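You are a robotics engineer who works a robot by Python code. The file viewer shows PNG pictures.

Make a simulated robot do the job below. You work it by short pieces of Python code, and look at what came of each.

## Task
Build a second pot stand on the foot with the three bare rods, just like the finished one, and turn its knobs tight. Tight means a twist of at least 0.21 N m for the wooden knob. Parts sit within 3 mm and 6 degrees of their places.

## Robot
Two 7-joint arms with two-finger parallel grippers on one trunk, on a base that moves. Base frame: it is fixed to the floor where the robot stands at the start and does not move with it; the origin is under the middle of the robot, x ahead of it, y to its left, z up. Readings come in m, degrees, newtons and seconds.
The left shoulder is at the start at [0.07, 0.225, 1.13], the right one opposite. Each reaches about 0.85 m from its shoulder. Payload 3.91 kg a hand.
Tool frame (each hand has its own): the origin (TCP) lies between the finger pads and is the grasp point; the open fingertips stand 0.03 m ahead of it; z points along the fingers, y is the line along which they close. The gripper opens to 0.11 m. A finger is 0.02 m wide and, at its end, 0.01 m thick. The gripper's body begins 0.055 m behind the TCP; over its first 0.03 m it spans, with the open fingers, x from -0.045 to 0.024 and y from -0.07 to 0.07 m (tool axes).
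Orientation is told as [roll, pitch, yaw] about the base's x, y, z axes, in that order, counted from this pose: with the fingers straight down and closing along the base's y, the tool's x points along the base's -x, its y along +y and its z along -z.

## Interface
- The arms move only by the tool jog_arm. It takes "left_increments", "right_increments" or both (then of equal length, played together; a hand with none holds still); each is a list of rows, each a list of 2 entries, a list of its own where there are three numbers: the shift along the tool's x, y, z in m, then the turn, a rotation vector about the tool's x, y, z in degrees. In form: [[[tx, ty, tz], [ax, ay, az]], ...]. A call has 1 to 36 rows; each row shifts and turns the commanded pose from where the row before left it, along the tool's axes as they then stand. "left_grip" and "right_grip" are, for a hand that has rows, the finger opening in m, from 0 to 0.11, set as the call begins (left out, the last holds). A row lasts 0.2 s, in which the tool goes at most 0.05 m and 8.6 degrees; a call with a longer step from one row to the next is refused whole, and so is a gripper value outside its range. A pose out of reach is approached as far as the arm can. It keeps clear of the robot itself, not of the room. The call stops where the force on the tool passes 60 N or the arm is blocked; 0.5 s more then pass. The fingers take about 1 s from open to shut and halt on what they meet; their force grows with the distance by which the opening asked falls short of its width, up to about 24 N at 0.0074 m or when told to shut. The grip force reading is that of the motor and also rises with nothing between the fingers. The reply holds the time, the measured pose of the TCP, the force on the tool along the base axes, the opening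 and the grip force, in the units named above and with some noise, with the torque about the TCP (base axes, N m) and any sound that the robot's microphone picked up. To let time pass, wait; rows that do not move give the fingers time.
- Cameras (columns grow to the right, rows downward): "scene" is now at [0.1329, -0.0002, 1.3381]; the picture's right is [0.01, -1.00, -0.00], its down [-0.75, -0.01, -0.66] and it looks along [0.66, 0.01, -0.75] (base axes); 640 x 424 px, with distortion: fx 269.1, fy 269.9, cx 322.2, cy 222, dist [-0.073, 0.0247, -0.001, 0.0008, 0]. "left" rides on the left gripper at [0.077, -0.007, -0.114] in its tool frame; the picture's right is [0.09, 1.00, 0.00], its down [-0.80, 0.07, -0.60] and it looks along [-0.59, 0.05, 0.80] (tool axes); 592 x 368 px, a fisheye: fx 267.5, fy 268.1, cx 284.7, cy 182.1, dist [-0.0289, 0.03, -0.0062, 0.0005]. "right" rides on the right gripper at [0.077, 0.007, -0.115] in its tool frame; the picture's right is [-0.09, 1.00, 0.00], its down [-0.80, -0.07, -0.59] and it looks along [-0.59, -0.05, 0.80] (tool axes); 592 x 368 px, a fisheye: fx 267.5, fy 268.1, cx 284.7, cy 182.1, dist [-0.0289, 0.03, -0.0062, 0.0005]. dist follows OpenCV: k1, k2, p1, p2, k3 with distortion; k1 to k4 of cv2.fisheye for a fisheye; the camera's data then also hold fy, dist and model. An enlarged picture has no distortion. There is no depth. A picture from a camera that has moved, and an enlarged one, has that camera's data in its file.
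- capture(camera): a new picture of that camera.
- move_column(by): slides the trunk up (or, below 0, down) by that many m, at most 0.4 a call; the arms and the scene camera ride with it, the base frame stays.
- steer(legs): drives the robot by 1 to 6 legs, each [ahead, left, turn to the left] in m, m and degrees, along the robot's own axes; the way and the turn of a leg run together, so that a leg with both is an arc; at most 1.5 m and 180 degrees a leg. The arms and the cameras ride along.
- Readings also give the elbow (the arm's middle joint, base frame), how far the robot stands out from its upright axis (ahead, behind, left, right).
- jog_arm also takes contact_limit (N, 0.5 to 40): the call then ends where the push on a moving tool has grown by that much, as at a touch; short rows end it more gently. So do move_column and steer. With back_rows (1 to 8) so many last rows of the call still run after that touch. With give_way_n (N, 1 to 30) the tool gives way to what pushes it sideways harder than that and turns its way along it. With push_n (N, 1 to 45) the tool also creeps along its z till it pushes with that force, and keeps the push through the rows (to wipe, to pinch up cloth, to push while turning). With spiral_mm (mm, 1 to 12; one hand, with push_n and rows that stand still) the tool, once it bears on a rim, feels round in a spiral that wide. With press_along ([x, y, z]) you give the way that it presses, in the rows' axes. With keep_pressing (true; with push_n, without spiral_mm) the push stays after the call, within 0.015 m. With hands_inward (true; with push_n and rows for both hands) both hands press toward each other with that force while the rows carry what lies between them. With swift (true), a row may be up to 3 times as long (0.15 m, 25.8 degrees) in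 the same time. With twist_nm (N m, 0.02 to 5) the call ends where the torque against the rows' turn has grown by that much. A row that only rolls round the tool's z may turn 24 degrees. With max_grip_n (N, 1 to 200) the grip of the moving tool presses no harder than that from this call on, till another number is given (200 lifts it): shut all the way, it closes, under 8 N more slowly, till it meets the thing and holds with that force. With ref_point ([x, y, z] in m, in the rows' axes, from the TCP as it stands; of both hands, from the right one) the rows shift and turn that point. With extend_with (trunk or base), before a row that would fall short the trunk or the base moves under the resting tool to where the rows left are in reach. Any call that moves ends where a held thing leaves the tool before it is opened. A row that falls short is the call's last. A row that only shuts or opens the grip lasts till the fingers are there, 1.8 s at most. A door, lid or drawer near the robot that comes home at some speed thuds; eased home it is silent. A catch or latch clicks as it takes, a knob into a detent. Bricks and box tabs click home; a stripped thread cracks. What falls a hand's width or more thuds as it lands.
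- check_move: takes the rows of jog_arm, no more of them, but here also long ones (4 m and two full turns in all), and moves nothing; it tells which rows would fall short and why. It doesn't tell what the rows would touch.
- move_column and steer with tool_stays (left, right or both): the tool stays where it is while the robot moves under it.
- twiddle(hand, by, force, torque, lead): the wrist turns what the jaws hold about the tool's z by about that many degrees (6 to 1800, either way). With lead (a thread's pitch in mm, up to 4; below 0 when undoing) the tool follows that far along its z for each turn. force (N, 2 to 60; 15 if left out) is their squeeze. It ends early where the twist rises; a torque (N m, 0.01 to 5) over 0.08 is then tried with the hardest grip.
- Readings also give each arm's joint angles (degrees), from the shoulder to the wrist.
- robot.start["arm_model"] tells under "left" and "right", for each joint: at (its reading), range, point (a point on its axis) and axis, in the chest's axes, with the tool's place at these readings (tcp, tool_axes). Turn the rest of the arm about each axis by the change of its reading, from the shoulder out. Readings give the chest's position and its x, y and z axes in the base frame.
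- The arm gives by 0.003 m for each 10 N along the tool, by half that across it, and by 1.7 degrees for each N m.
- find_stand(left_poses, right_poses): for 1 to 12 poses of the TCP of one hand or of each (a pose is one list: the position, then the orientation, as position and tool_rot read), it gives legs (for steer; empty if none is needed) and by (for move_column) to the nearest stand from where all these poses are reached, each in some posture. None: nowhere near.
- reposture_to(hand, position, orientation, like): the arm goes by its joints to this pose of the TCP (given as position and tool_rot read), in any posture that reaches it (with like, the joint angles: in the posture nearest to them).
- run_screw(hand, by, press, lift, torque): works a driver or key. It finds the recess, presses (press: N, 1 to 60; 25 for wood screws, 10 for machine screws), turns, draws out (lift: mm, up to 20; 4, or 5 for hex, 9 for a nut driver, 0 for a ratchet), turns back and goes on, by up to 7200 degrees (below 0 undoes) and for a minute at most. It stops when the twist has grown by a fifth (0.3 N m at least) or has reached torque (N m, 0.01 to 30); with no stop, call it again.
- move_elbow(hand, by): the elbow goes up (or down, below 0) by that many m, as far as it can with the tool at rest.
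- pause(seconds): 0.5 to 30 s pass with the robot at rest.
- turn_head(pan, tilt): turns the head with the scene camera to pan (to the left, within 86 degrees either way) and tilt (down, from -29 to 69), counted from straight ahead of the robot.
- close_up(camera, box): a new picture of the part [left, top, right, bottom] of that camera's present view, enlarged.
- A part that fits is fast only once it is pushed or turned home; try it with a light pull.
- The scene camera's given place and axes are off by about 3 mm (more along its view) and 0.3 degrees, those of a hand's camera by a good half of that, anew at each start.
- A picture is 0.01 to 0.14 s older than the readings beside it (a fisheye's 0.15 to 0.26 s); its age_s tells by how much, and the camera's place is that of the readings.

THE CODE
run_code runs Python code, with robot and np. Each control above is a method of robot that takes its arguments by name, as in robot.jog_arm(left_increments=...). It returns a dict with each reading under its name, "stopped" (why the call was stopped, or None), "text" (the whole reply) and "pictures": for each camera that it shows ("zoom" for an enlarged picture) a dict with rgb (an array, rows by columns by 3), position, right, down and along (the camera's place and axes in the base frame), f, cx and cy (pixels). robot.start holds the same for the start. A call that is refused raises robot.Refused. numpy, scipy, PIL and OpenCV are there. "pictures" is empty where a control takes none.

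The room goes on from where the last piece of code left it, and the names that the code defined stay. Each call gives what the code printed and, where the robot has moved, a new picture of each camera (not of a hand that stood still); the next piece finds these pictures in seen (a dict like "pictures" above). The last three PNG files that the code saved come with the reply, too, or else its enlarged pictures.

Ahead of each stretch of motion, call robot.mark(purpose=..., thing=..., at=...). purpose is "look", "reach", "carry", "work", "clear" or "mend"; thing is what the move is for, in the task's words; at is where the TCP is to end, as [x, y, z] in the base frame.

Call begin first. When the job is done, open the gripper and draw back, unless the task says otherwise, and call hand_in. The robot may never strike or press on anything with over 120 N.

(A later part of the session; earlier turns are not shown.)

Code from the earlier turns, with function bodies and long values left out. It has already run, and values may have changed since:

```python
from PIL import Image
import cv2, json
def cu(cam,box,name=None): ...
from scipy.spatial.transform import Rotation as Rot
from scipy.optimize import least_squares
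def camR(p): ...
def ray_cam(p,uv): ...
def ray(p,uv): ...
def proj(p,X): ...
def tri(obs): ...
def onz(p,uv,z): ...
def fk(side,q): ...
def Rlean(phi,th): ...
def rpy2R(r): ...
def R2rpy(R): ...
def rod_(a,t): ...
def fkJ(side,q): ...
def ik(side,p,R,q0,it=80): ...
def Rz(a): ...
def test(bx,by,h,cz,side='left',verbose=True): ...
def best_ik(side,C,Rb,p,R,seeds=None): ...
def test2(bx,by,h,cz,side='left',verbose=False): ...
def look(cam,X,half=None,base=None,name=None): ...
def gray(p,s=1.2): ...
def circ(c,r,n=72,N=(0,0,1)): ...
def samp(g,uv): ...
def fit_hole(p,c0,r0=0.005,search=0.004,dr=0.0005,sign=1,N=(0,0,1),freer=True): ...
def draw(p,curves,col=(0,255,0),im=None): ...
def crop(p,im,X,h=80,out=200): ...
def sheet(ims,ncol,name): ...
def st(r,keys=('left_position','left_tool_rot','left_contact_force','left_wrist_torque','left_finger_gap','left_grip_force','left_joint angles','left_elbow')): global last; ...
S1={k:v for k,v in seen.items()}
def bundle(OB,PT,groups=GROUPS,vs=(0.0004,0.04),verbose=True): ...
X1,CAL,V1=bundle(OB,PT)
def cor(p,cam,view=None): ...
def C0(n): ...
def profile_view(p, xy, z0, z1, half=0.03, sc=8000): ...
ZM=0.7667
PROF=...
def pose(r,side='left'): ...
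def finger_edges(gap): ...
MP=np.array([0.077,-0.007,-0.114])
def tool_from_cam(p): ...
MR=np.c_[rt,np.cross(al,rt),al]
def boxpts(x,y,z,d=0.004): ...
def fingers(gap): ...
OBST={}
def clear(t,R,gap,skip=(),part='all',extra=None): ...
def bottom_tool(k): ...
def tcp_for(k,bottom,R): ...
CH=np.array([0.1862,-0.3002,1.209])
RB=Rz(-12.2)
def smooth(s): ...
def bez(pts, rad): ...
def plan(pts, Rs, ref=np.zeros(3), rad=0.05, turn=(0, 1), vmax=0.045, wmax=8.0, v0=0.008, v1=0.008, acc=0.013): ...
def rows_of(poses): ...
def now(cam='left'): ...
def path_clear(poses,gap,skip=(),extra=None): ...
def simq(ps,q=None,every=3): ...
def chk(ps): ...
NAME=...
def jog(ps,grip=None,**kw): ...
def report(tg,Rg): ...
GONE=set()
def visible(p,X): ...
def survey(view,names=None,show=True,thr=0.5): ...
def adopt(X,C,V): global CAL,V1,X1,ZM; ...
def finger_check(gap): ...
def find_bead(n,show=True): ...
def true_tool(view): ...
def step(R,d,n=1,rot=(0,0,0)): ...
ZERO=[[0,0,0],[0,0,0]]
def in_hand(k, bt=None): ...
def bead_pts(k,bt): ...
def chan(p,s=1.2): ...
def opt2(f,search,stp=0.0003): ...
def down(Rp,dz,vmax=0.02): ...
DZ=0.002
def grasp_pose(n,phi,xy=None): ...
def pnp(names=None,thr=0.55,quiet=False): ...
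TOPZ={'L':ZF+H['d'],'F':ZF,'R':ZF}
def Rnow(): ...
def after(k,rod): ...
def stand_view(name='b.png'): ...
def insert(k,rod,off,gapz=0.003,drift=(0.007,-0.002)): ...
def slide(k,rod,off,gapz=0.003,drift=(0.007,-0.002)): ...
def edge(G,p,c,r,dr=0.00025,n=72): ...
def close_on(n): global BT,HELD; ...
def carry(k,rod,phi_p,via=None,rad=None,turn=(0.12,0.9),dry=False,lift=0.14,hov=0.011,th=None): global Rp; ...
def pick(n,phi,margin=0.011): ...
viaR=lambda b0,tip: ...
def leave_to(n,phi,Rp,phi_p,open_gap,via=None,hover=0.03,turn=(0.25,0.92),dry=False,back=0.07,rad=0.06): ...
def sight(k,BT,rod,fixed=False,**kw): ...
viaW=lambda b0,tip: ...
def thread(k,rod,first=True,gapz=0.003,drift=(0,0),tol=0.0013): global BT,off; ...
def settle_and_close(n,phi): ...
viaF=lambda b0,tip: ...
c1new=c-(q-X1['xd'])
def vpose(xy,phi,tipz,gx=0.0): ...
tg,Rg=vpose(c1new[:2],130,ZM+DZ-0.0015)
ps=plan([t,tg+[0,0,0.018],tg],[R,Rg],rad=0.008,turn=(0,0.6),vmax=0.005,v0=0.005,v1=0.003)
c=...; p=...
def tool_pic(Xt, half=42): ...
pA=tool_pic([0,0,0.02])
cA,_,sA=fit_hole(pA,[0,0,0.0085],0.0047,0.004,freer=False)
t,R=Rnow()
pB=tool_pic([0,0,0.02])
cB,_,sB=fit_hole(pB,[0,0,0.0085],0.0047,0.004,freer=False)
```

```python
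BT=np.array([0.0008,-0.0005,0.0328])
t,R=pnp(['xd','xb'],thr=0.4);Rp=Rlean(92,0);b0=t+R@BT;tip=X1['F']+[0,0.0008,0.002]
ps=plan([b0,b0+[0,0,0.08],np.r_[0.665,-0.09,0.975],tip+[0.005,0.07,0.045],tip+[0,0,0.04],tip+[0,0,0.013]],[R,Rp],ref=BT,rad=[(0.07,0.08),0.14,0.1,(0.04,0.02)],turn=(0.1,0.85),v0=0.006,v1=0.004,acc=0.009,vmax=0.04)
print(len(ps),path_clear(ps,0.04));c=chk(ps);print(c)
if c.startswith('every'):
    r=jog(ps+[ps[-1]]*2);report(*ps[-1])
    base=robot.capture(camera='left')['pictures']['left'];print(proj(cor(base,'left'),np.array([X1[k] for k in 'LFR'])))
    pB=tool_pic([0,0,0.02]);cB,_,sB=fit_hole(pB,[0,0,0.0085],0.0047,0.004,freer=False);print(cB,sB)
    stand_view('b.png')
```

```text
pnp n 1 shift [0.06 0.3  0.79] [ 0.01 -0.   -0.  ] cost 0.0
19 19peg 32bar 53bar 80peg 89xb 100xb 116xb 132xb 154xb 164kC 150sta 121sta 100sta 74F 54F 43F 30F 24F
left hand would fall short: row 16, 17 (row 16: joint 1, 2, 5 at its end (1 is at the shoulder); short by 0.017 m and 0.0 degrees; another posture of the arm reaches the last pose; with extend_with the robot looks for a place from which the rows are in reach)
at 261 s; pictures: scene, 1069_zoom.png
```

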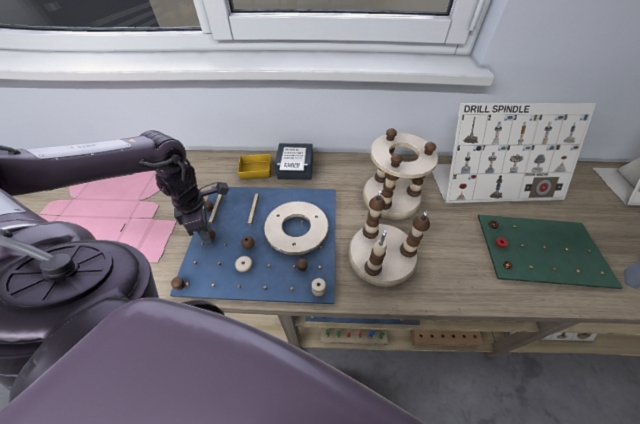

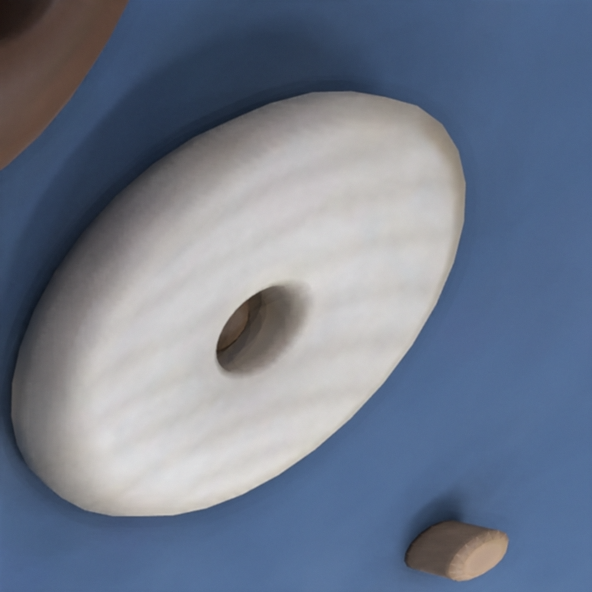

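```python
for mid,vm,phi in (((0.665,-0.09,0.975),0.03,92),((0.62,-0.09,0.965),0.04,92),((0.60,-0.12,0.95),0.04,92),((0.72,-0.09,0.97),0.04,92),((0.665,-0.09,0.94),0.04,92),((0.665,-0.09,0.975),0.04,130),((0.665,-0.09,0.975),0.04,180)):
    Rp=Rlean(phi,0)
    ps=plan([b0,b0+[0,0,0.08],mid,tip+[0.005,0.07,0.035],tip+[0,0,0.032],tip+[0,0,0.013]],[R,Rp],ref=BT,rad=[(0.07,0.08),0.14,0.1,(0.04,0.02)],turn=(0.1,0.85),v0=0.006,v1=0.004,acc=0.009,vmax=vm)
    dn=plan([ps[-1][0],ps[-1][0]-[0,0,0.06]],[Rp,Rp])
    print(mid,vm,phi,len(ps),chk(ps+dn[1:]))
simq(ps,every=2)
```

```text
(0.665, -0.09, 0.975) 0.03 92 23 left hand would fall short: row 20, 21, 24, 26 (row 20: joint 1, 2, 5 at its end (1 is at the shoulder); short by 0.011 m and 0.0 degrees; another posture of the arm reaches the last pose; with extend_with the robot looks for a place from which the rows are in reach)
(0.62, -0.09, 0.965) 0.04 92 19 left hand would fall short: row 16, 17, 19, 21 (row 16: joint 1, 2, 5 at its end (1 is at the shoulder); short by 0.01 m and 0.0 degrees; another posture of the arm reaches the last pose; with extend_with the robot looks for a place from which the rows are in reach)
(0.6, -0.12, 0.95) 0.04 92 19 left hand would fall short: row 16, 17, 19, 21 (row 16: joint 1, 2, 5 at its end (1 is at the shoulder); short by 0.01 m and 0.0 degrees; another posture of the arm reaches the last pose; with extend_with the robot looks for a place from which the rows are in reach)
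(0.72, -0.09, 0.97) 0.04 92 20 left hand would fall short: row 17, 18, 21, 23 (row 17: joint 1, 2, 5 at its end (1 is at the shoulder); short by 0.01 m and 0.0 degrees; another posture of the arm reaches the last pose; with extend_with the robot looks for a place from which the rows are in reach)
(0.665, -0.09, 0.94) 0.04 92 19 left hand would fall short: row 16, 17, 19, 21 (row 16: joint 1, 2, 5 at its end (1 is at the shoulder); short by 0.009 m and 0.0 degrees; another posture of the arm reaches the last pose; with extend_with the robot looks for a place from which the rows are in reach)
(0.665, -0.09, 0.975) 0.04 130 19 left hand would fall short: row 16, 17, 19, 21 (row 16: joint 1, 2, 5 at its end (1 is at the shoulder); short by 0.01 m and 0.0 degrees; another posture of the arm reaches the last pose; with extend_with the robot looks for a place from which the rows are in reach)
(0.665, -0.09, 0.975) 0.04 180 19 left hand would fall short: row 16, 17, 19, 21 (row 16: joint 1, 2, 5 at its end (1 is at the shoulder); short by 0.01 m and 0.0 degrees; another posture of the arm reaches the last pose; with extend_with the robot looks for a place from which the rows are in reach)
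0 [  62.   96.  -91.   95.  -63.    0. -128.] 0.0 [0.35 0.2  1.21]
2 [  53.   98.  -77.   98.  -66.    2. -127.] 0.0 [0.35 0.2  1.23]
4 [  43.  101.  -59.  105.  -74.    4. -118.] 0.0 [0.34 0.2  1.24]
6 [ 29.  94. -34. 111. -84.   2. -98.] 0.0062 [0.37 0.2  1.23]
8 [ 84.  82. -78. 113. -84.   2. -75.] 0.0848 [0.42 0.18 1.21]
10 [ 126.   67. -123.  115.  -84.   12.  -50.] 0.0064 [0.47 0.15 1.28]
12 [ 126.   53. -121.  113.  -80.   18.  -28.] 0.0 [0.51 0.1  1.31]
14 [ 125.   39. -120.  110.  -75.   23.  -11.] 0.0 [0.54 0.03 1.34]
16 [ 123.   28. -118.  105.  -71.   25.   -4.] 0.0 [ 0.55 -0.02  1.35]
18 [ 121.   26. -118.  104.  -70.   23.   -2.] 0.0 [ 0.56 -0.03  1.34]
at 261 s; pictures: scene
```

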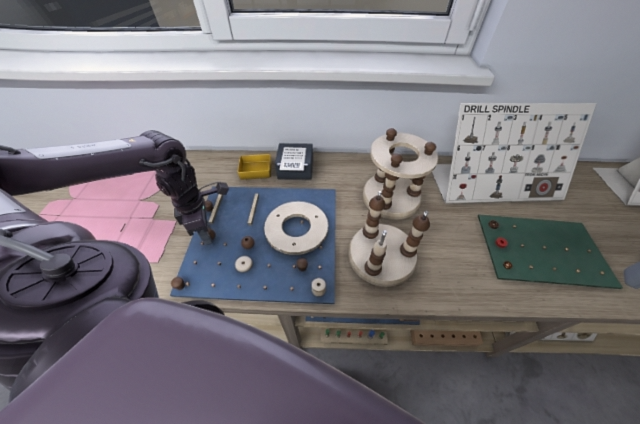

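```python
for via,rad in (([b0+[0,0,0.06],(0.655,-0.19,0.87),tip+[0.0,0.09,0.035]],[(0.05,0.08),(0.1,0.05),(0.05,0.04)]),([b0+[0,0,0.06],(0.65,-0.10,0.88),tip+[0.0,0.08,0.035]],[(0.05,0.08),(0.1,0.08),(0.05,0.04)])):
    Rp=Rlean(92,0)
    ps=plan([b0]+via+[tip+[0,0,0.032],tip+[0,0,0.013]],[R,Rp],ref=BT,rad=rad+[(0.04,0.02)],turn=(0.1,0.85),v0=0.006,v1=0.004,acc=0.009,vmax=0.04)
    dn=plan([ps[-1][0],ps[-1][0]-[0,0,0.06]],[Rp,Rp]);print(len(ps),path_clear(ps,0.04),chk(ps+dn[1:]))
for cz in (1.209,1.26,1.30,1.34):
    C=np.array([CH[0],CH[1],cz]);out=[]
    for n,p_ in (('kA',[0.698,0.238,0.805]),('kB',[0.448,0.159,0.805]),('kC',[0.609,-0.118,0.805]),('ring',[0.72,0,0.80]),('mid',[0.62,0.0,1.0]),('mid2',[0.65,-0.15,1.02]),('L',[0.767,-0.262,1.0]),('F',[0.659,-0.297,1.0]),('R',[0.743,-0.373,1.0])):
        b=best_ik('left',C,RB,np.array(p_),Rlean(140,0));out.append('%s %.0f(j5 %.0f)'%(n,b[0],b[1][4]))
    print(cz,out)
```

```text
20 19peg 31peg 50bar 58xb 52xb 53xb 56xb 67xb 66kC 66kC 71kC 70F 71sta 75sta 71F 50F 38F 30F 24F every row is in reach
19 19peg 31peg 50bar 61xb 57xb 60xb 65xb 78xb 87kC 92kC 109kC 102sta 88sta 71F 50F 38F 30F 24F every row is in reach
1.209 ['kA 19(j5 -65)', 'kB 25(j5 -46)', 'kC 15(j5 -69)', 'ring 17(j5 -67)', 'mid -91(j5 -84)', 'mid2 4(j5 -80)', 'L 11(j5 -73)', 'F 14(j5 -70)', 'R 13(j5 -71)']
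1.26 ['kA 27(j5 -57)', 'kB 31(j5 -37)', 'kC 21(j5 -63)', 'ring 23(j5 -61)', 'mid -39(j5 -84)', 'mid2 6(j5 -78)', 'L 12(j5 -72)', 'F 15(j5 -69)', 'R 14(j5 -70)']
1.3 ['kA 33(j5 -51)', 'kB 37(j5 -22)', 'kC 25(j5 -59)', 'ring 27(j5 -57)', 'mid 1(j5 -83)', 'mid2 8(j5 -76)', 'L 13(j5 -71)', 'F 15(j5 -69)', 'R 14(j5 -70)']
1.34 ['kA 33(j5 -44)', 'kB 44(j5 -19)', 'kC 30(j5 -54)', 'ring 32(j5 -52)', 'mid 7(j5 -77)', 'mid2 10(j5 -74)', 'L 14(j5 -70)', 'F 16(j5 -68)', 'R 14(j5 -70)']
at 261 s; pictures: scene
```

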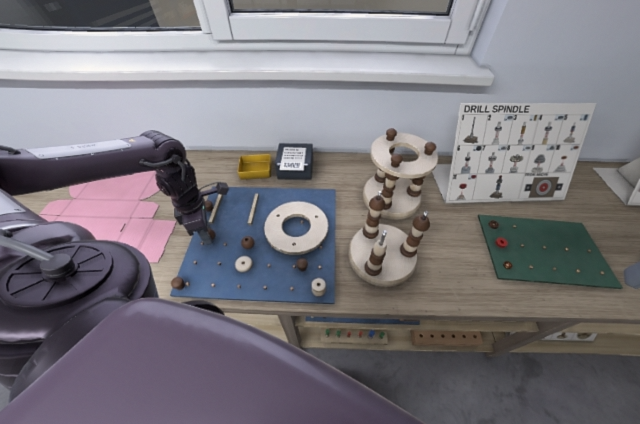

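```python
c=chk(ps);print(c)
if c.startswith('every'):
    r=jog(ps+[ps[-1]]*2);report(*ps[-1])
    base=robot.capture(camera='left')['pictures']['left'];print(proj(cor(base,'left'),np.array([X1[k] for k in 'LFR'])))
    pB=tool_pic([0,0,0.02]);cB,_,sB=fit_hole(pB,[0,0,0.0085],0.0047,0.004,freer=False);print(cB,sB)
    stand_view('b.png')
```

```text
every row is in reach
t 265.5 stopped: None | position=[0.6579, -0.2979, 0.9986] tool_rot=[0.0, -0.2, 92.1] contact_force=[-0.4, -0.4, -0.3] wrist_torque=[-0.02, 0.0, -0.03] finger_gap=0.0382 grip_force=24.3 joint angles=[121.7, 25.6, -119.0, 104.9, -69.1, 23.6, -89.2] elbow=[0.5604, -0.0337, 1.343]
cam-pose err mm [-0.77 -1.74 -2.48] deg [0.07 0.03 0.04] | reading err [-0.37 -2.38 -3.88] [0.2  0.01 0.1 ]
[[141.7599 161.6084]
 [284.3699 131.904 ]
 [158.9868  10.9909]]
[ 0.0009 -0.0007  0.0085] 0.9255015811025855
at 266 s; pictures: scene, left, b.png
```

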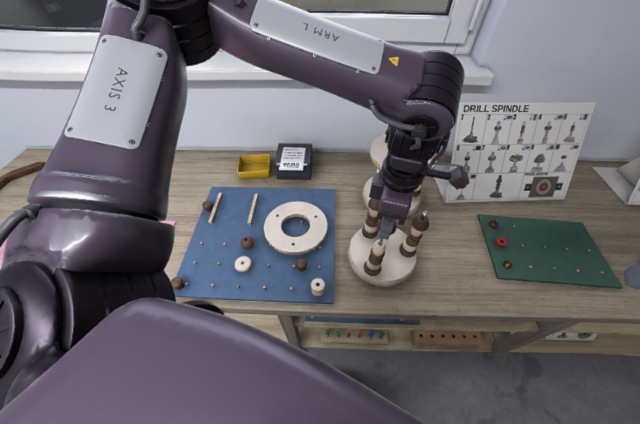

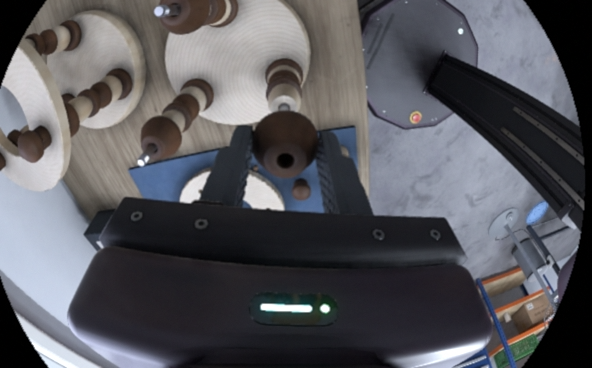

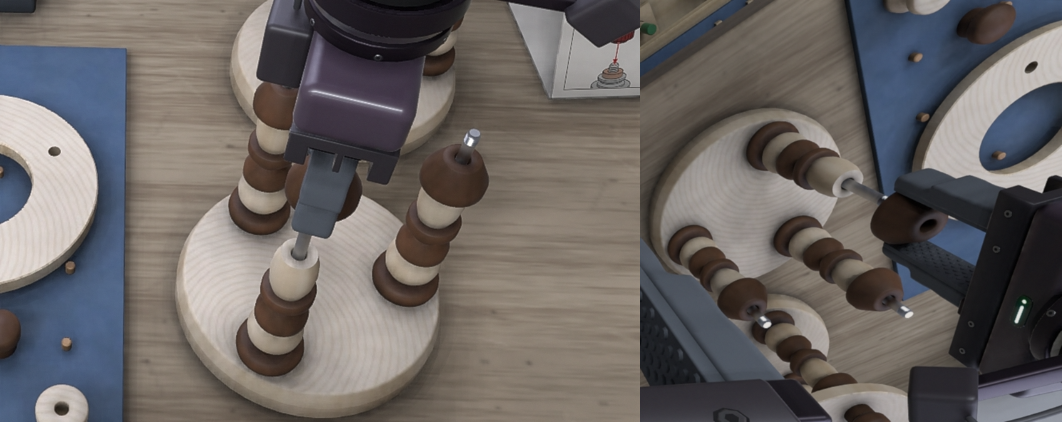

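```python
def fit_tip(p,c0,search=0.003):
    G=chan(p,1.2);c0=np.array(c0,float);sq=lambda d:np.sqrt(np.abs(d))
    d,s=opt2(lambda x:-np.mean(sq(edge(G,p,c0+[x[0],x[1],0],0.003,0.00018))),search,0.0002);return c0+d,s
SIDE=0.1145
def tri_pts(x):
    c=np.array(x[:3]);return {k:c+SIDE/np.sqrt(3)*np.array([np.cos(x[3]+a),np.sin(x[3]+a),0]) for k,a in (('L',0),('F',np.radians(120)),('R',np.radians(240)))}
def tri_fit(obs,x0):
    def res(x):
        P=tri_pts(x);r=[]
        for k,p,uv in obs:
            o,d=ray(p,uv);v=P[k]-o;r+=list((v-d*(v@d))/0.0002)
        return np.r_[r,(x[:3]-x0[:3])/0.003,(x[3]-x0[3])/0.02]
    o=least_squares(res,x0,x_scale=[.001,.001,.001,.01]);return o.x,o.cost
cen=np.mean([X1[k] for k in 'LFR'],0);TRI=np.r_[cen,np.arctan2(*(X1['L']-cen)[[1,0]])];print(TRI,tri_pts(TRI))
def tips_seen(keys,cam='left',name='a.png',half=25,search=0.003):
    base=robot.capture(camera=cam)['pictures'][cam];obs=[];ims=[];P=tri_pts(TRI)
    for k in keys:
        p=cor(look(cam,P[k],half,base),cam);c,s=fit_tip(p,P[k],search);obs.append((k,p,proj(p,c)[0]));print(k,((c-P[k])*1000).round(2),round(s,2))
        ims.append(crop(p,draw(p,[circ(c,0.003,12)],(255,0,0)),c,100,300))
    sheet(ims,len(ims),name);return obs,base
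obs,base=tips_seen('LR');x,cost=tri_fit(obs,TRI);P=tri_pts(x);print(x-TRI,cost,P)
tt,RR=tool_from_cam(base);BT=np.array([0.0009,-0.0006,0.0328]);b=tt+RR@BT;off=P['F']-b;print('off',off*1000)
p=cor(look('left',P['F']-[0,0,0.02],40,base),'left')
im=draw(p,[circ(P['F']-[0,0,dz],0.004,16) for dz in (0,0.03,0.04)],(255,0,0));Image.fromarray(draw(p,[circ(b,0.018,40)],im=im)).save('b.png')
ims=[]
for cam in ('scene','right'):
    p=cor(look(cam,P['F'],28),cam);im=draw(p,[circ(P['F']-[0,0,dz],0.004,12) for dz in (0,0.015,0.03)],(255,0,0))
    ims.append(crop(p,draw(p,[circ(b+[0,0,z],r_,36) for z,r_ in PROF['c'][1:]+[(0.0243,0.0046)]],im=im),P['F']+[0,0,0.005],170,510))
sheet(ims,2,'c.png')
```

```text
[ 0.7228 -0.3107  0.9546  0.835 ] {'L': array([ 0.7671, -0.2617,  0.9546]), 'F': array([ 0.6582, -0.2968,  0.9546]), 'R': array([ 0.743 , -0.3737,  0.9546])}
L [0.63 0.71 0.  ] 0.86
R [0.26 0.93 0.  ] 0.81
[ 0.0006  0.001  -0.0002 -0.0036] 0.09213904502245611 {'L': array([ 0.7679, -0.2609,  0.9544]), 'F': array([ 0.6588, -0.2956,  0.9544]), 'R': array([ 0.7434, -0.3727,  0.9544])}
off [  0.6544   2.5042 -12.7798]
at 266 s; pictures: a.png, b.png, c.png
```

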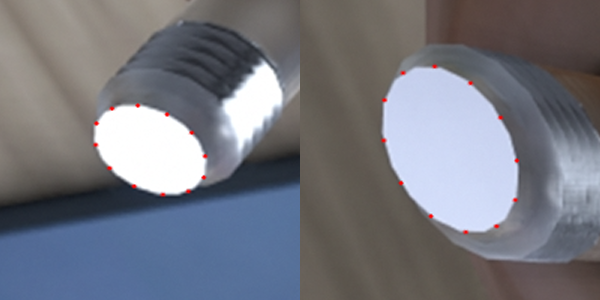

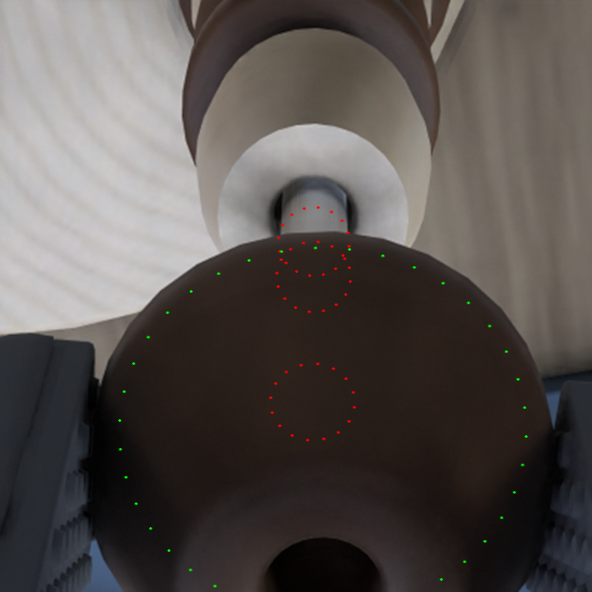

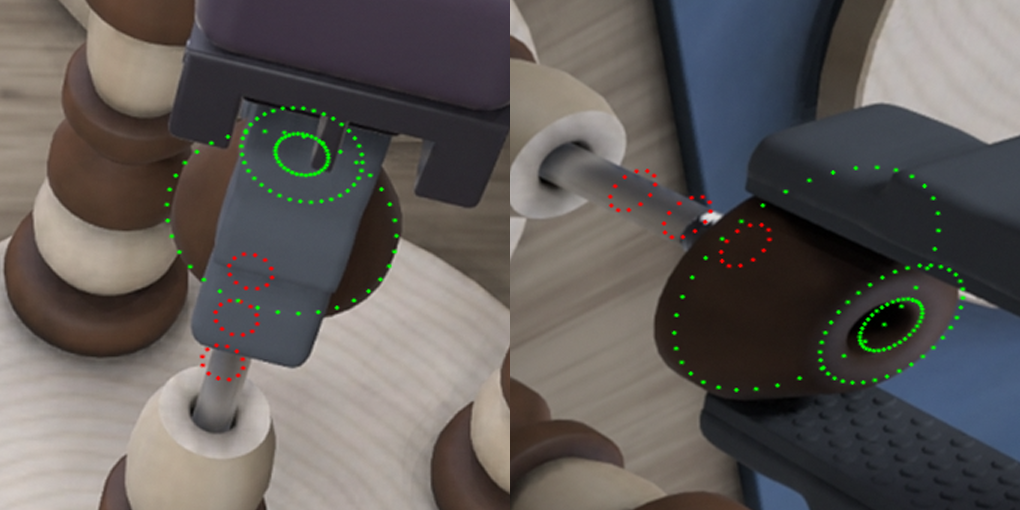

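```python
TRI=x.copy();TRI[2]=0.9546
t,R=Rnow();r=jog(step(R,[off[0]*0.9,off[1]*0.9-0.0002,off[2]+0.005],2)+[ZERO]*2)
obs,base=tips_seen('LR');x,cost=tri_fit(obs,TRI);P=tri_pts(x);tt,RR=tool_from_cam(base);off=P['F']-(tt+RR@BT);print('off',off*1000)
ok=False
if np.hypot(*off[:2])<0.0014: ok=thread('c','F',first=False,gapz=0.004)
stand_view('b.png')
```

```text
t 266.4 stopped: None | position=[0.6586, -0.2943, 0.991] tool_rot=[0.1, -0.2, 92.1] contact_force=[-0.4, 0.1, -0.2] wrist_torque=[0.0, 0.0, 0.0] finger_gap=0.0382 grip_force=24.3 joint angles=[121.1, 26.0, -119.5, 105.2, -68.6, 22.8, -89.4] elbow=[0.5582, -0.0302, 1.3376]
L [ 0.22 -0.43  0.  ] 0.85
R [ 0.2  -1.04  0.  ] 0.8
off [-0.0187 -2.2256 -5.2627]
at 266 s; pictures: scene, left, a.png, b.png
```

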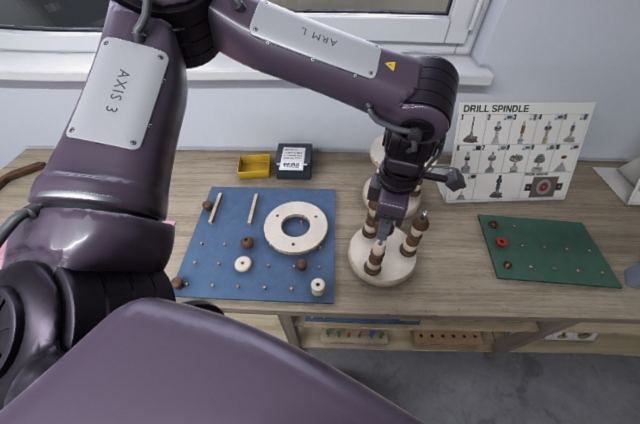

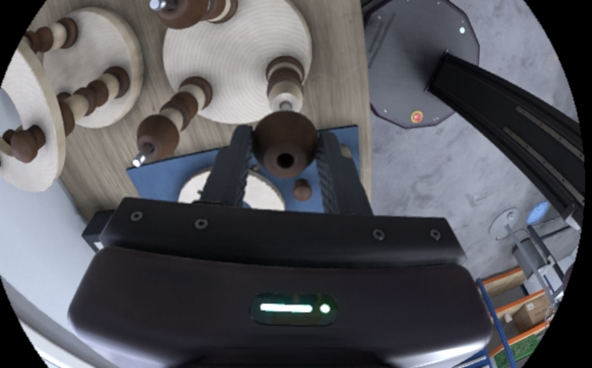

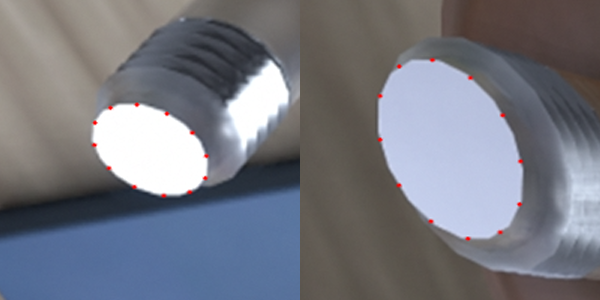

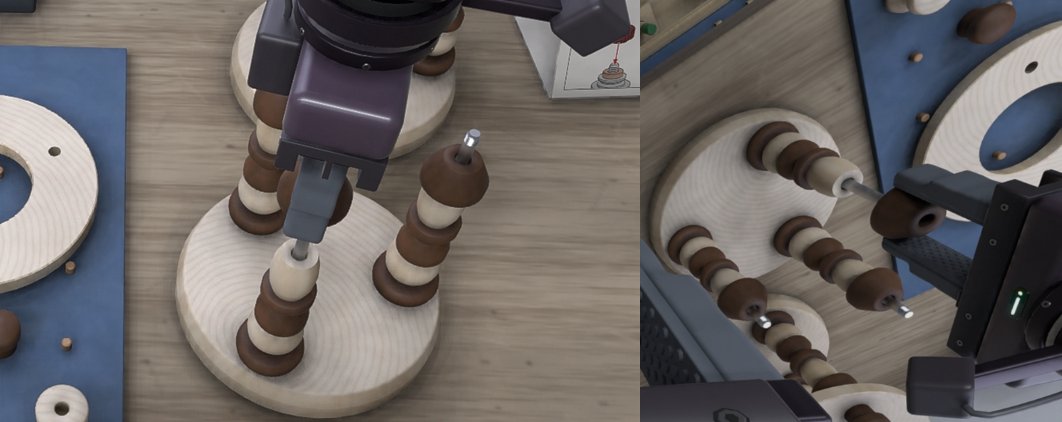

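```python
def hidden_off(rod,keys):
    obs,base=tips_seen(keys);x,cost=tri_fit(obs,TRI);P=tri_pts(x);tt,RR=tool_from_cam(base);o=P[rod]-(tt+RR@BT);print('off',(o*1000).round(2),'yaw',np.degrees(x[3]-TRI[3]).round(2));return o
t,R=Rnow();r=jog(step(R,[0,off[1]*0.55,-0.0005])+[ZERO]*2)
off=hidden_off('F','LR');ok=False
if np.hypot(*off[:2])<0.0014: ok=thread('c','F',first=False,gapz=0.004)
stand_view('b.png')
```

```text
t 267.1 stopped: None | position=[0.6584, -0.2958, 0.9913] tool_rot=[0.0, -0.2, 92.1] contact_force=[-0.9, 0.8, 0.9] wrist_torque=[-0.05, 0.0, 0.02] finger_gap=0.0382 grip_force=24.6 joint angles=[121.0, 25.8, -119.4, 105.0, -68.6, 22.8, -89.3] elbow=[0.5606, -0.034, 1.3423]
L [ 0.99 -0.83  0.  ] 0.85
R [ 1.05 -1.18  0.  ] 0.82
off [ 0.02 -0.76 -5.18] yaw 0.07
t 268.3 stopped: None | position=[0.6576, -0.297, 0.9738] tool_rot=[0.1, -0.2, 92.1] contact_force=[0.5, 0.3, -0.1] wrist_torque=[0.01, 0.01, 0.0] finger_gap=0.0382 grip_force=24.5 joint angles=[118.9, 25.4, -120.2, 104.8, -67.3, 20.7, -89.0] elbow=[0.5663, -0.0372, 1.3331]
t 269.5 stopped: None | position=[0.6566, -0.2964, 0.9411] tool_rot=[0.0, -0.2, 92.1] contact_force=[0.4, 0.6, 1.6] wrist_torque=[0.04, 0.02, -0.03] finger_gap=0.0382 grip_force=24.1 joint angles=[115.7, 24.5, -122.7, 104.5, -63.8, 17.1, -88.4] elbow=[0.5714, -0.0417, 1.3177]
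bottom [ 0.658  -0.2965  0.9075] goal 0.9104999999999999
at 269 s; pictures: scene, left, a.png, b.png
```

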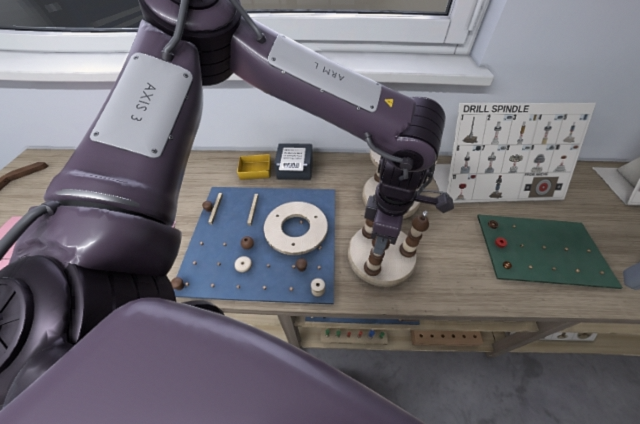

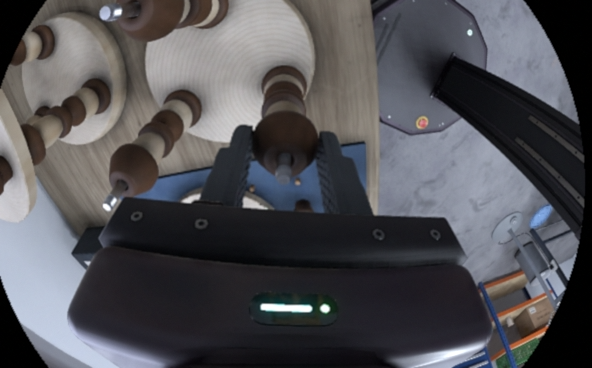

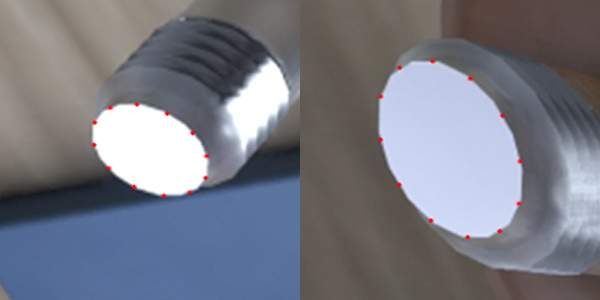

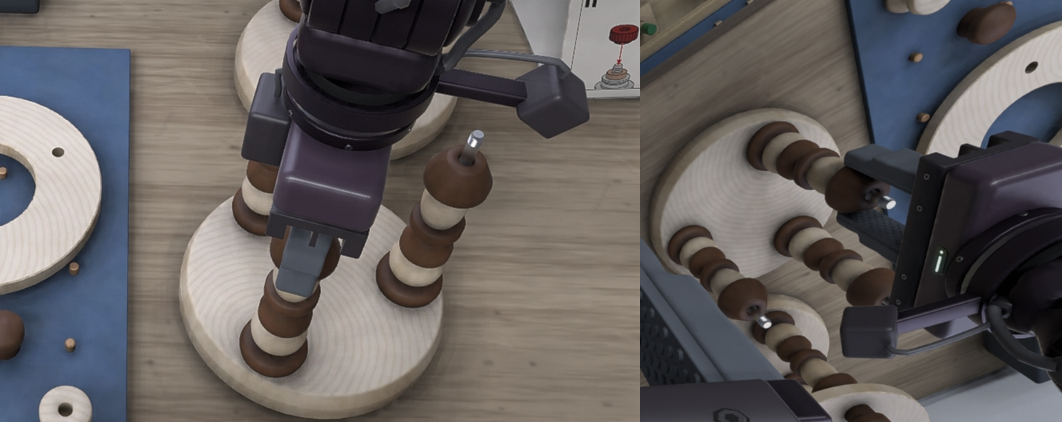

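```python
RC=(X1['h1']+X1['h2']+X1['h3'])/3
az=lambda v:np.degrees(np.arctan2(v[1],v[0]))%360
PT3=tri_pts(TRI);print({k:az(X1[k]-RC).round(1) for k in ('h1','h2','h3')},{k:az(PT3[k]-TRI[:3]).round(1) for k in 'LFR'},RC)
t,R=Rnow()
for h,rod in (('h1','F'),('h2','L'),('h3','R')):
    a=az(X1[h]-RC);phi=a+90 if h=='h2' else a-90;a2=az(PT3[rod]-TRI[:3]);phi2=phi+a2-a
    g=RC[:2]+0.0665*np.array([np.cos(np.radians(a)),np.sin(np.radians(a))]);tg,Rg=vpose(g,phi,RC[2]-0.013-0.003+DZ)
    print(h,phi,phi2,'clear',clear(tg,Rg,0.066,('ring',)))
    p1=plan([t,t+[0,0,0.07],t+[0.01,0.09,0.07],tg+[0,0,0.10],tg],[R,Rg],rad=[(0.025,0.03),0.05,0.05],turn=(0.2,0.8))
    R2=Rlean(phi2,0);e=np.r_[PT3[rod][:2],tg[2]+0.19]
    p2=plan([tg,tg+[0,0,0.205],e+[0,0,0.02],e],[Rg,R2],rad=[(0.07,0.06),(0.04,0.015)],turn=(0.1,0.8))
    print(len(p1),len(p2),chk(p1),'|',chk(p1[::2]+[p1[-1]]+p2[1:]))
```

```text
{'h1': np.float64(198.0), 'h2': np.float64(77.9), 'h3': np.float64(317.9)} {'L': np.float64(47.6), 'F': np.float64(167.6), 'R': np.float64(287.6)} [ 0.7203 -0.0547  0.7906]
h1 107.9809655973674 77.63909457543718 clear (np.float64(0.0052), 'kC')
13 13 every row is in reach | every row is in reach
h2 167.86583135956425 137.63909457543718 clear (np.float64(0.0243), 'peg11')
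18 14 every row is in reach | every row is in reach
h3 227.85626892407356 197.63909457543718 clear (np.float64(0.0016), 'peg11')
25 14 every row is in reach | every row is in reach
at 269 s; pictures: scene
```

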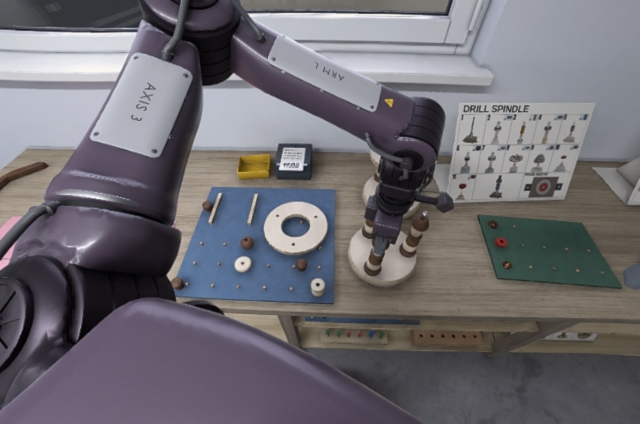

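```python
robot.mark(purpose='clear',thing=NAME['c'],at=(t+[0,0,0.06]).round(4).tolist())
r=jog([ZERO,ZERO],0.063);after('c','F')
base=robot.capture(camera='left')['pictures']['left']
REF={'base':base,'tiles':[cu('left',b) for b in ([20,0,170,150],[100,0,250,150],[180,0,330,150],[260,0,410,150],[20,100,170,250],[280,60,430,210])]}
obs,base=tips_seen('LFR');x,cost=tri_fit(obs,TRI);print(x-TRI,cost);REF['tri']=x
t,R=Rnow();a=az(X1['h1']-RC);g=RC[:2]+0.0665*np.array([np.cos(np.radians(a)),np.sin(np.radians(a))]);tg,Rg=vpose(g,a-90,RC[2]-0.013-0.003+DZ)
ps=plan([t,t+[0,0,0.072],t+[0.0,0.10,0.072],tg+[0,0,0.11],tg+[0,0,0.035]],[R,Rg],rad=[(0.022,0.03),0.05,0.05],turn=(0.25,0.8),v1=0.005)
print(path_clear(ps,0.063));c=chk(ps);print(c)
if c.startswith('every'):
    robot.mark(purpose='reach',thing='ring',at=tg.round(4).tolist())
    r=jog(ps+[ps[-1]]*2);t,R=pnp(thr=0.45);print(((t-ps[-1][0])*1000).round(1));stand_view('b.png')
```

```text
t 270.6 stopped: None | position=[0.6566, -0.2964, 0.9406] tool_rot=[0.1, -0.2, 92.1] contact_force=[0.5, 0.0, 0.2] wrist_torque=[0.0, -0.01, 0.0] finger_gap=0.0633 grip_force=0.0 joint angles=[115.6, 24.5, -122.7, 104.4, -63.8, 17.2, -88.5] elbow=[0.5713, -0.0403, 1.3162]
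L [-1.15 -2.21  0.  ] 0.71
F [ 0.23 -1.86  0.  ] 0.41
R [-0.71 -0.79  0.  ] 0.86
[ 0.0002 -0.0008 -0.0012  0.0011] 0.1455725132856071
8sta 11sta 30F 49F 74sta 94sta 119kC 84kC 49kC 26kC 15kC
every row is in reach
t 273.9 stopped: None | position=[0.6589, -0.0744, 0.8452] tool_rot=[-0.2, -0.1, 107.8] contact_force=[-0.6, 0.0, -0.3] wrist_torque=[-0.01, 0.0, 0.0] finger_gap=0.0633 grip_force=0.0 joint angles=[103.1, 63.7, -125.2, 109.1, -65.8, -2.4, -106.8] elbow=[0.495, 0.1315, 1.2285]
pnp n 4 shift [-1.32  1.49  0.68] [ 0.01  0.07 -0.06] cost 2.0
[0.7 1.5 4.7]
at 274 s; pictures: scene, left, a.png, b.png
```

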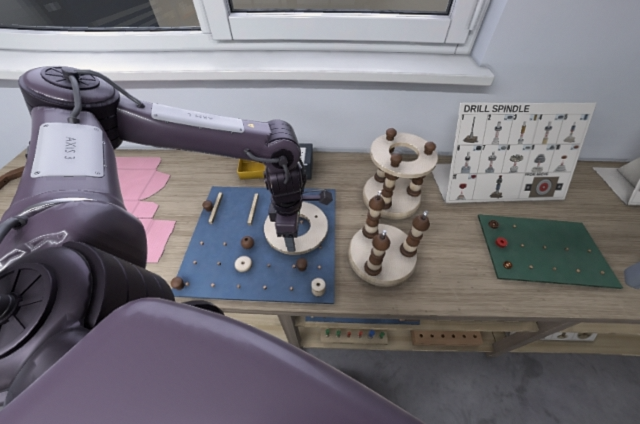

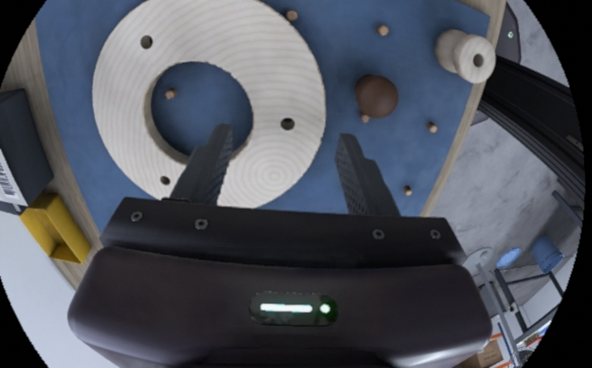

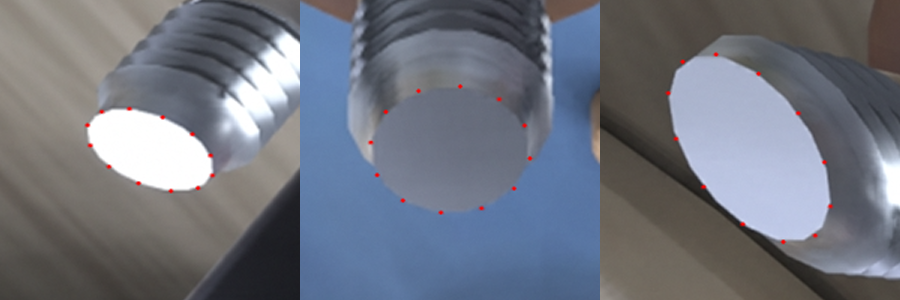

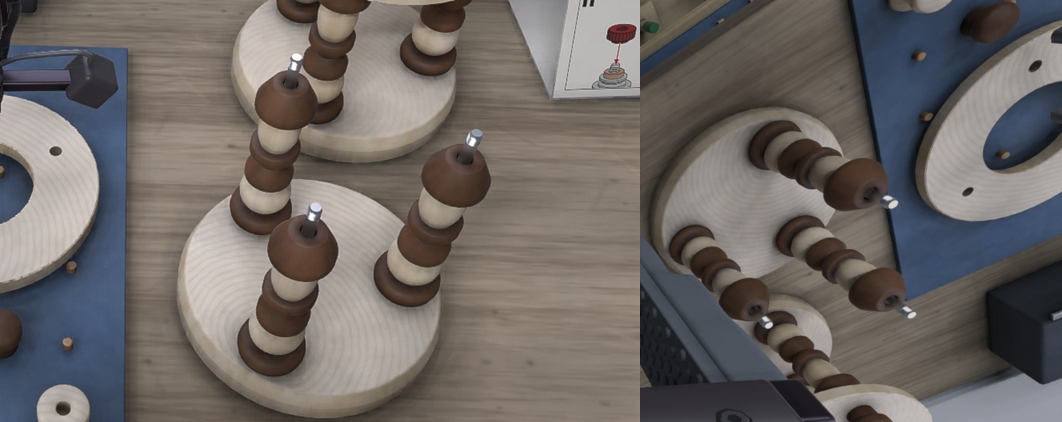

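```python
t,R=pnp(thr=0.45)
ps=plan([t,tg+[0,0,0.024],tg],[R,Rg],rad=0.008,turn=(0,0.5),vmax=0.005,v0=0.005,v1=0.003)
r=jog(ps+[ps[-1]],contact_limit=3);t,R=pnp(thr=0.45);print('err',((t-tg)*1000).round(1))
if r['stopped'] is None and np.abs(t-tg).max()<0.003:
    r=jog([ZERO,ZERO],0.0);t,R=pnp(thr=0.45);print('err',((t-tg)*1000).round(1))
    print({k:R.T@(X1[k]-t) for k in ('h1','h2','h3')})
```

```text
pnp n 4 shift [-1.33  1.49  0.68] [ 0.01  0.07 -0.06] cost 2.0
t 275.9 stopped: None | position=[0.6568, -0.077, 0.8035] tool_rot=[-0.2, -0.2, 107.8] contact_force=[-0.1, -0.2, -0.3] wrist_torque=[0.0, 0.03, 0.03] finger_gap=0.0633 grip_force=0.0 joint angles=[94.5, 62.0, -122.5, 105.6, -61.7, -5.7, -108.3] elbow=[0.5058, 0.1283, 1.205]
pnp n 3 shift [ 0.43 -0.2   2.48] [-0.05  0.04  0.02] cost 1.2
err [-0.5 -2.8  1.2]
t 277.2 stopped: None | position=[0.6559, -0.0771, 0.8042] tool_rot=[-0.1, -0.1, 108.1] contact_force=[0.0, 0.4, 3.0] wrist_torque=[0.05, 0.09, -0.04] finger_gap=0.0512 grip_force=23.3 joint angles=[94.4, 62.1, -122.4, 105.5, -61.9, -5.5, -108.2] elbow=[0.5026, 0.1212, 1.2022]
pnp n 3 shift [0.53 0.98 0.39] [-0.14  0.04  0.29] cost 16.4
err [-0.3 -0.8  0.2]
{'h1': array([-0.0007, -0.0011,  0.0162]), 'h2': array([-0.0572, -0.1006,  0.0161]), 'h3': array([ 0.0571, -0.0994,  0.0163])}
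at 277 s; pictures: scene, left, 1172_zoom.png, 1173_zoom.png, 1174_zoom.png
```

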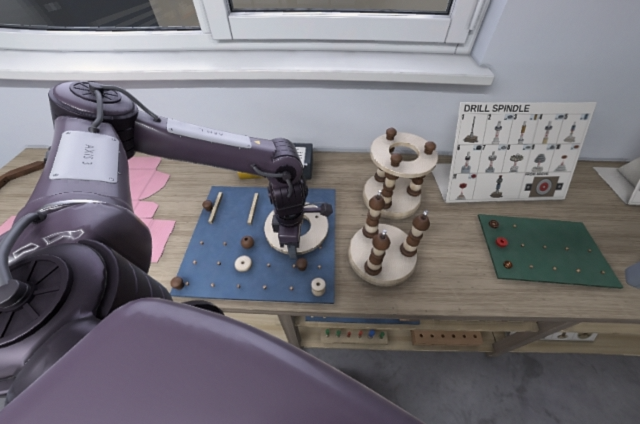

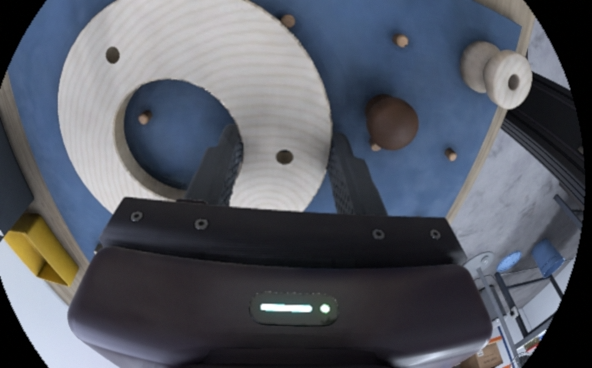

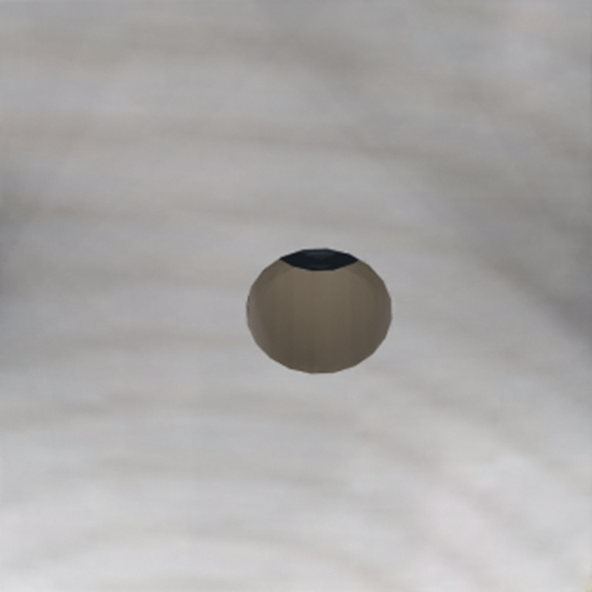

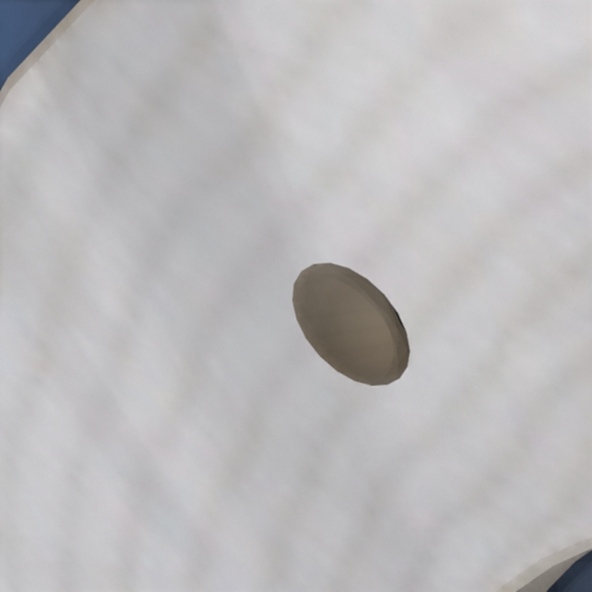

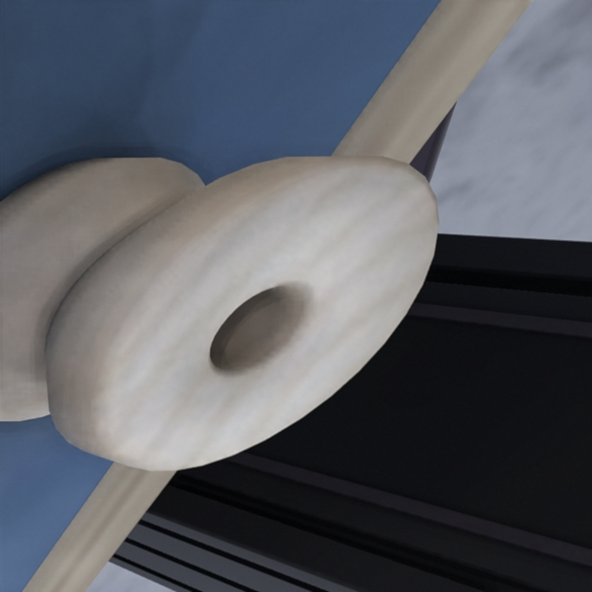

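```python
GONE|={'h1','h2','h3'};OBST.pop('ring');HELD='ring'
def tool_cu(box):
    p=dict(cu('left',box));p['position']=MP.copy();p['right'],p['down'],p['along']=MR.T;return cor(p,'left')
RHOLE=SIDE/np.sqrt(3)
def ring_pts(x,ang,r):
    Rr=Rot.from_rotvec(x[3:6]).as_matrix();ang=np.radians(np.atleast_1d(ang));return x[:3]+np.c_[r*np.sin(ang),r*np.cos(ang),0*ang]@Rr.T
# angle 0: gripped hole, 120: h3, 240: h2 (tool frame)
def fit_ring(x0,ro=0.0915,free_r=False,name='a.png'):
    P=[tool_cu(b) for b in ([40,0,200,160],[40,70,200,230],[190,0,350,160],[220,80,350,210])];G=[gray(p,1.0) for p in P]
    hs=[]
    for ang in (0,120):
        c0=ring_pts(x0,ang,RHOLE)[0];p=tool_pic(c0,25);c,r_,s=fit_hole(p,c0,0.00465,0.004,dr=0.0003,freer=False);hs.append((ang,p,proj(p,c)[0]))
    x=np.r_[x0,ro]
    for it,rng in enumerate((0.004,0.0015)):
        E=[]
        for ang in np.r_[np.arange(16,232,4.)]:
            for p,g in zip(P,G):
                rr=x[6]+np.linspace(-rng,rng,81);uv=proj(p,np.array([ring_pts(x,ang,q)[0] for q in rr]))
                if uv.min()>8 and uv.max()<584:
                    bu=proj(BASET,ring_pts(x,ang,x[6]))[0]
                    if bu[1]>192 and bu[0]>85: continue
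                    d=-np.gradient(samp(g,uv));i=d.argmax()
                    if 2<i<78: E.append((p,uv[i],ang))
                    break
        O=np.array([ray(p,uv)[0] for p,uv,a in E]);D=np.array([ray(p,uv)[1] for p,uv,a in E])
        def res(y):
            Rr=Rot.from_rotvec(y[3:6]).as_matrix();n=Rr[:,2];s=((y[:3]-O)@n)/(D@n);Q=O+D*s[:,None];r=list((np.linalg.norm(Q-y[:3],axis=1)-y[6])/0.0003)
            for ang,p,uv in hs:
                o,d=ray(p,uv);v=ring_pts(y,ang,RHOLE)[0]-o;r+=list((v-d*(v@d))/0.00005)
            return np.r_[r,(y[6]-ro)/(0.002 if free_r else 1e-6)]
        o=least_squares(res,x,loss='soft_l1',x_scale=[.001]*3+[.01]*3+[.001]);x=o.x
    print('ring',x[:3],np.degrees(x[3:6]).round(2),'r',round(x[6],5),'n',len(E),'cost',round(o.cost,1))
    ims=[]
    for p in P:
        im=draw(p,[ring_pts(x,np.arange(0,360,6.),x[6])]+[circ(ring_pts(x,a,RHOLE)[0],0.00465,10) for a in (0,120)]);ims.append(cv2.resize(im,(400,400),interpolation=cv2.INTER_AREA))
    sheet(ims,2,name);return x[:6],x[6]
BASET=dict(S1['left']);BASET['position']=MP.copy();BASET['right'],BASET['down'],BASET['along']=MR.T;BASET=cor(BASET,'left')
xr0,RO=fit_ring(np.array([0,-0.067,0.0162,0,0,0]),free_r=True,name='b.png')
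t,R=Rnow();robot.mark(purpose='carry',thing='ring',at=[0.658,-0.297,0.963])
r=jog(step(R,[0,0,0.004])+step(R,[0,0,0.018],3)+[ZERO]*2)
xr,_=fit_ring(xr0,RO)
```

```text
ring [-0.0002 -0.067   0.0156] [-0.55 -0.18  0.83] r 0.09201 n 48 cost 7.9
t 278.5 stopped: None | position=[0.6578, -0.0772, 0.8251] tool_rot=[0.2, 0.0, 108.1] contact_force=[-0.2, -0.1, -1.9] wrist_torque=[-0.02, 0.09, -0.02] finger_gap=0.0512 grip_force=23.8 joint angles=[96.9, 63.5, -121.0, 107.4, -65.3, -4.3, -107.5] elbow=[0.4976, 0.1293, 1.2122]
ring [-0.0001 -0.067   0.0156] [-0.6  -0.2   0.85] r 0.09201 n 48 cost 9.8
at 279 s; pictures: scene, left, b.png, a.png
```

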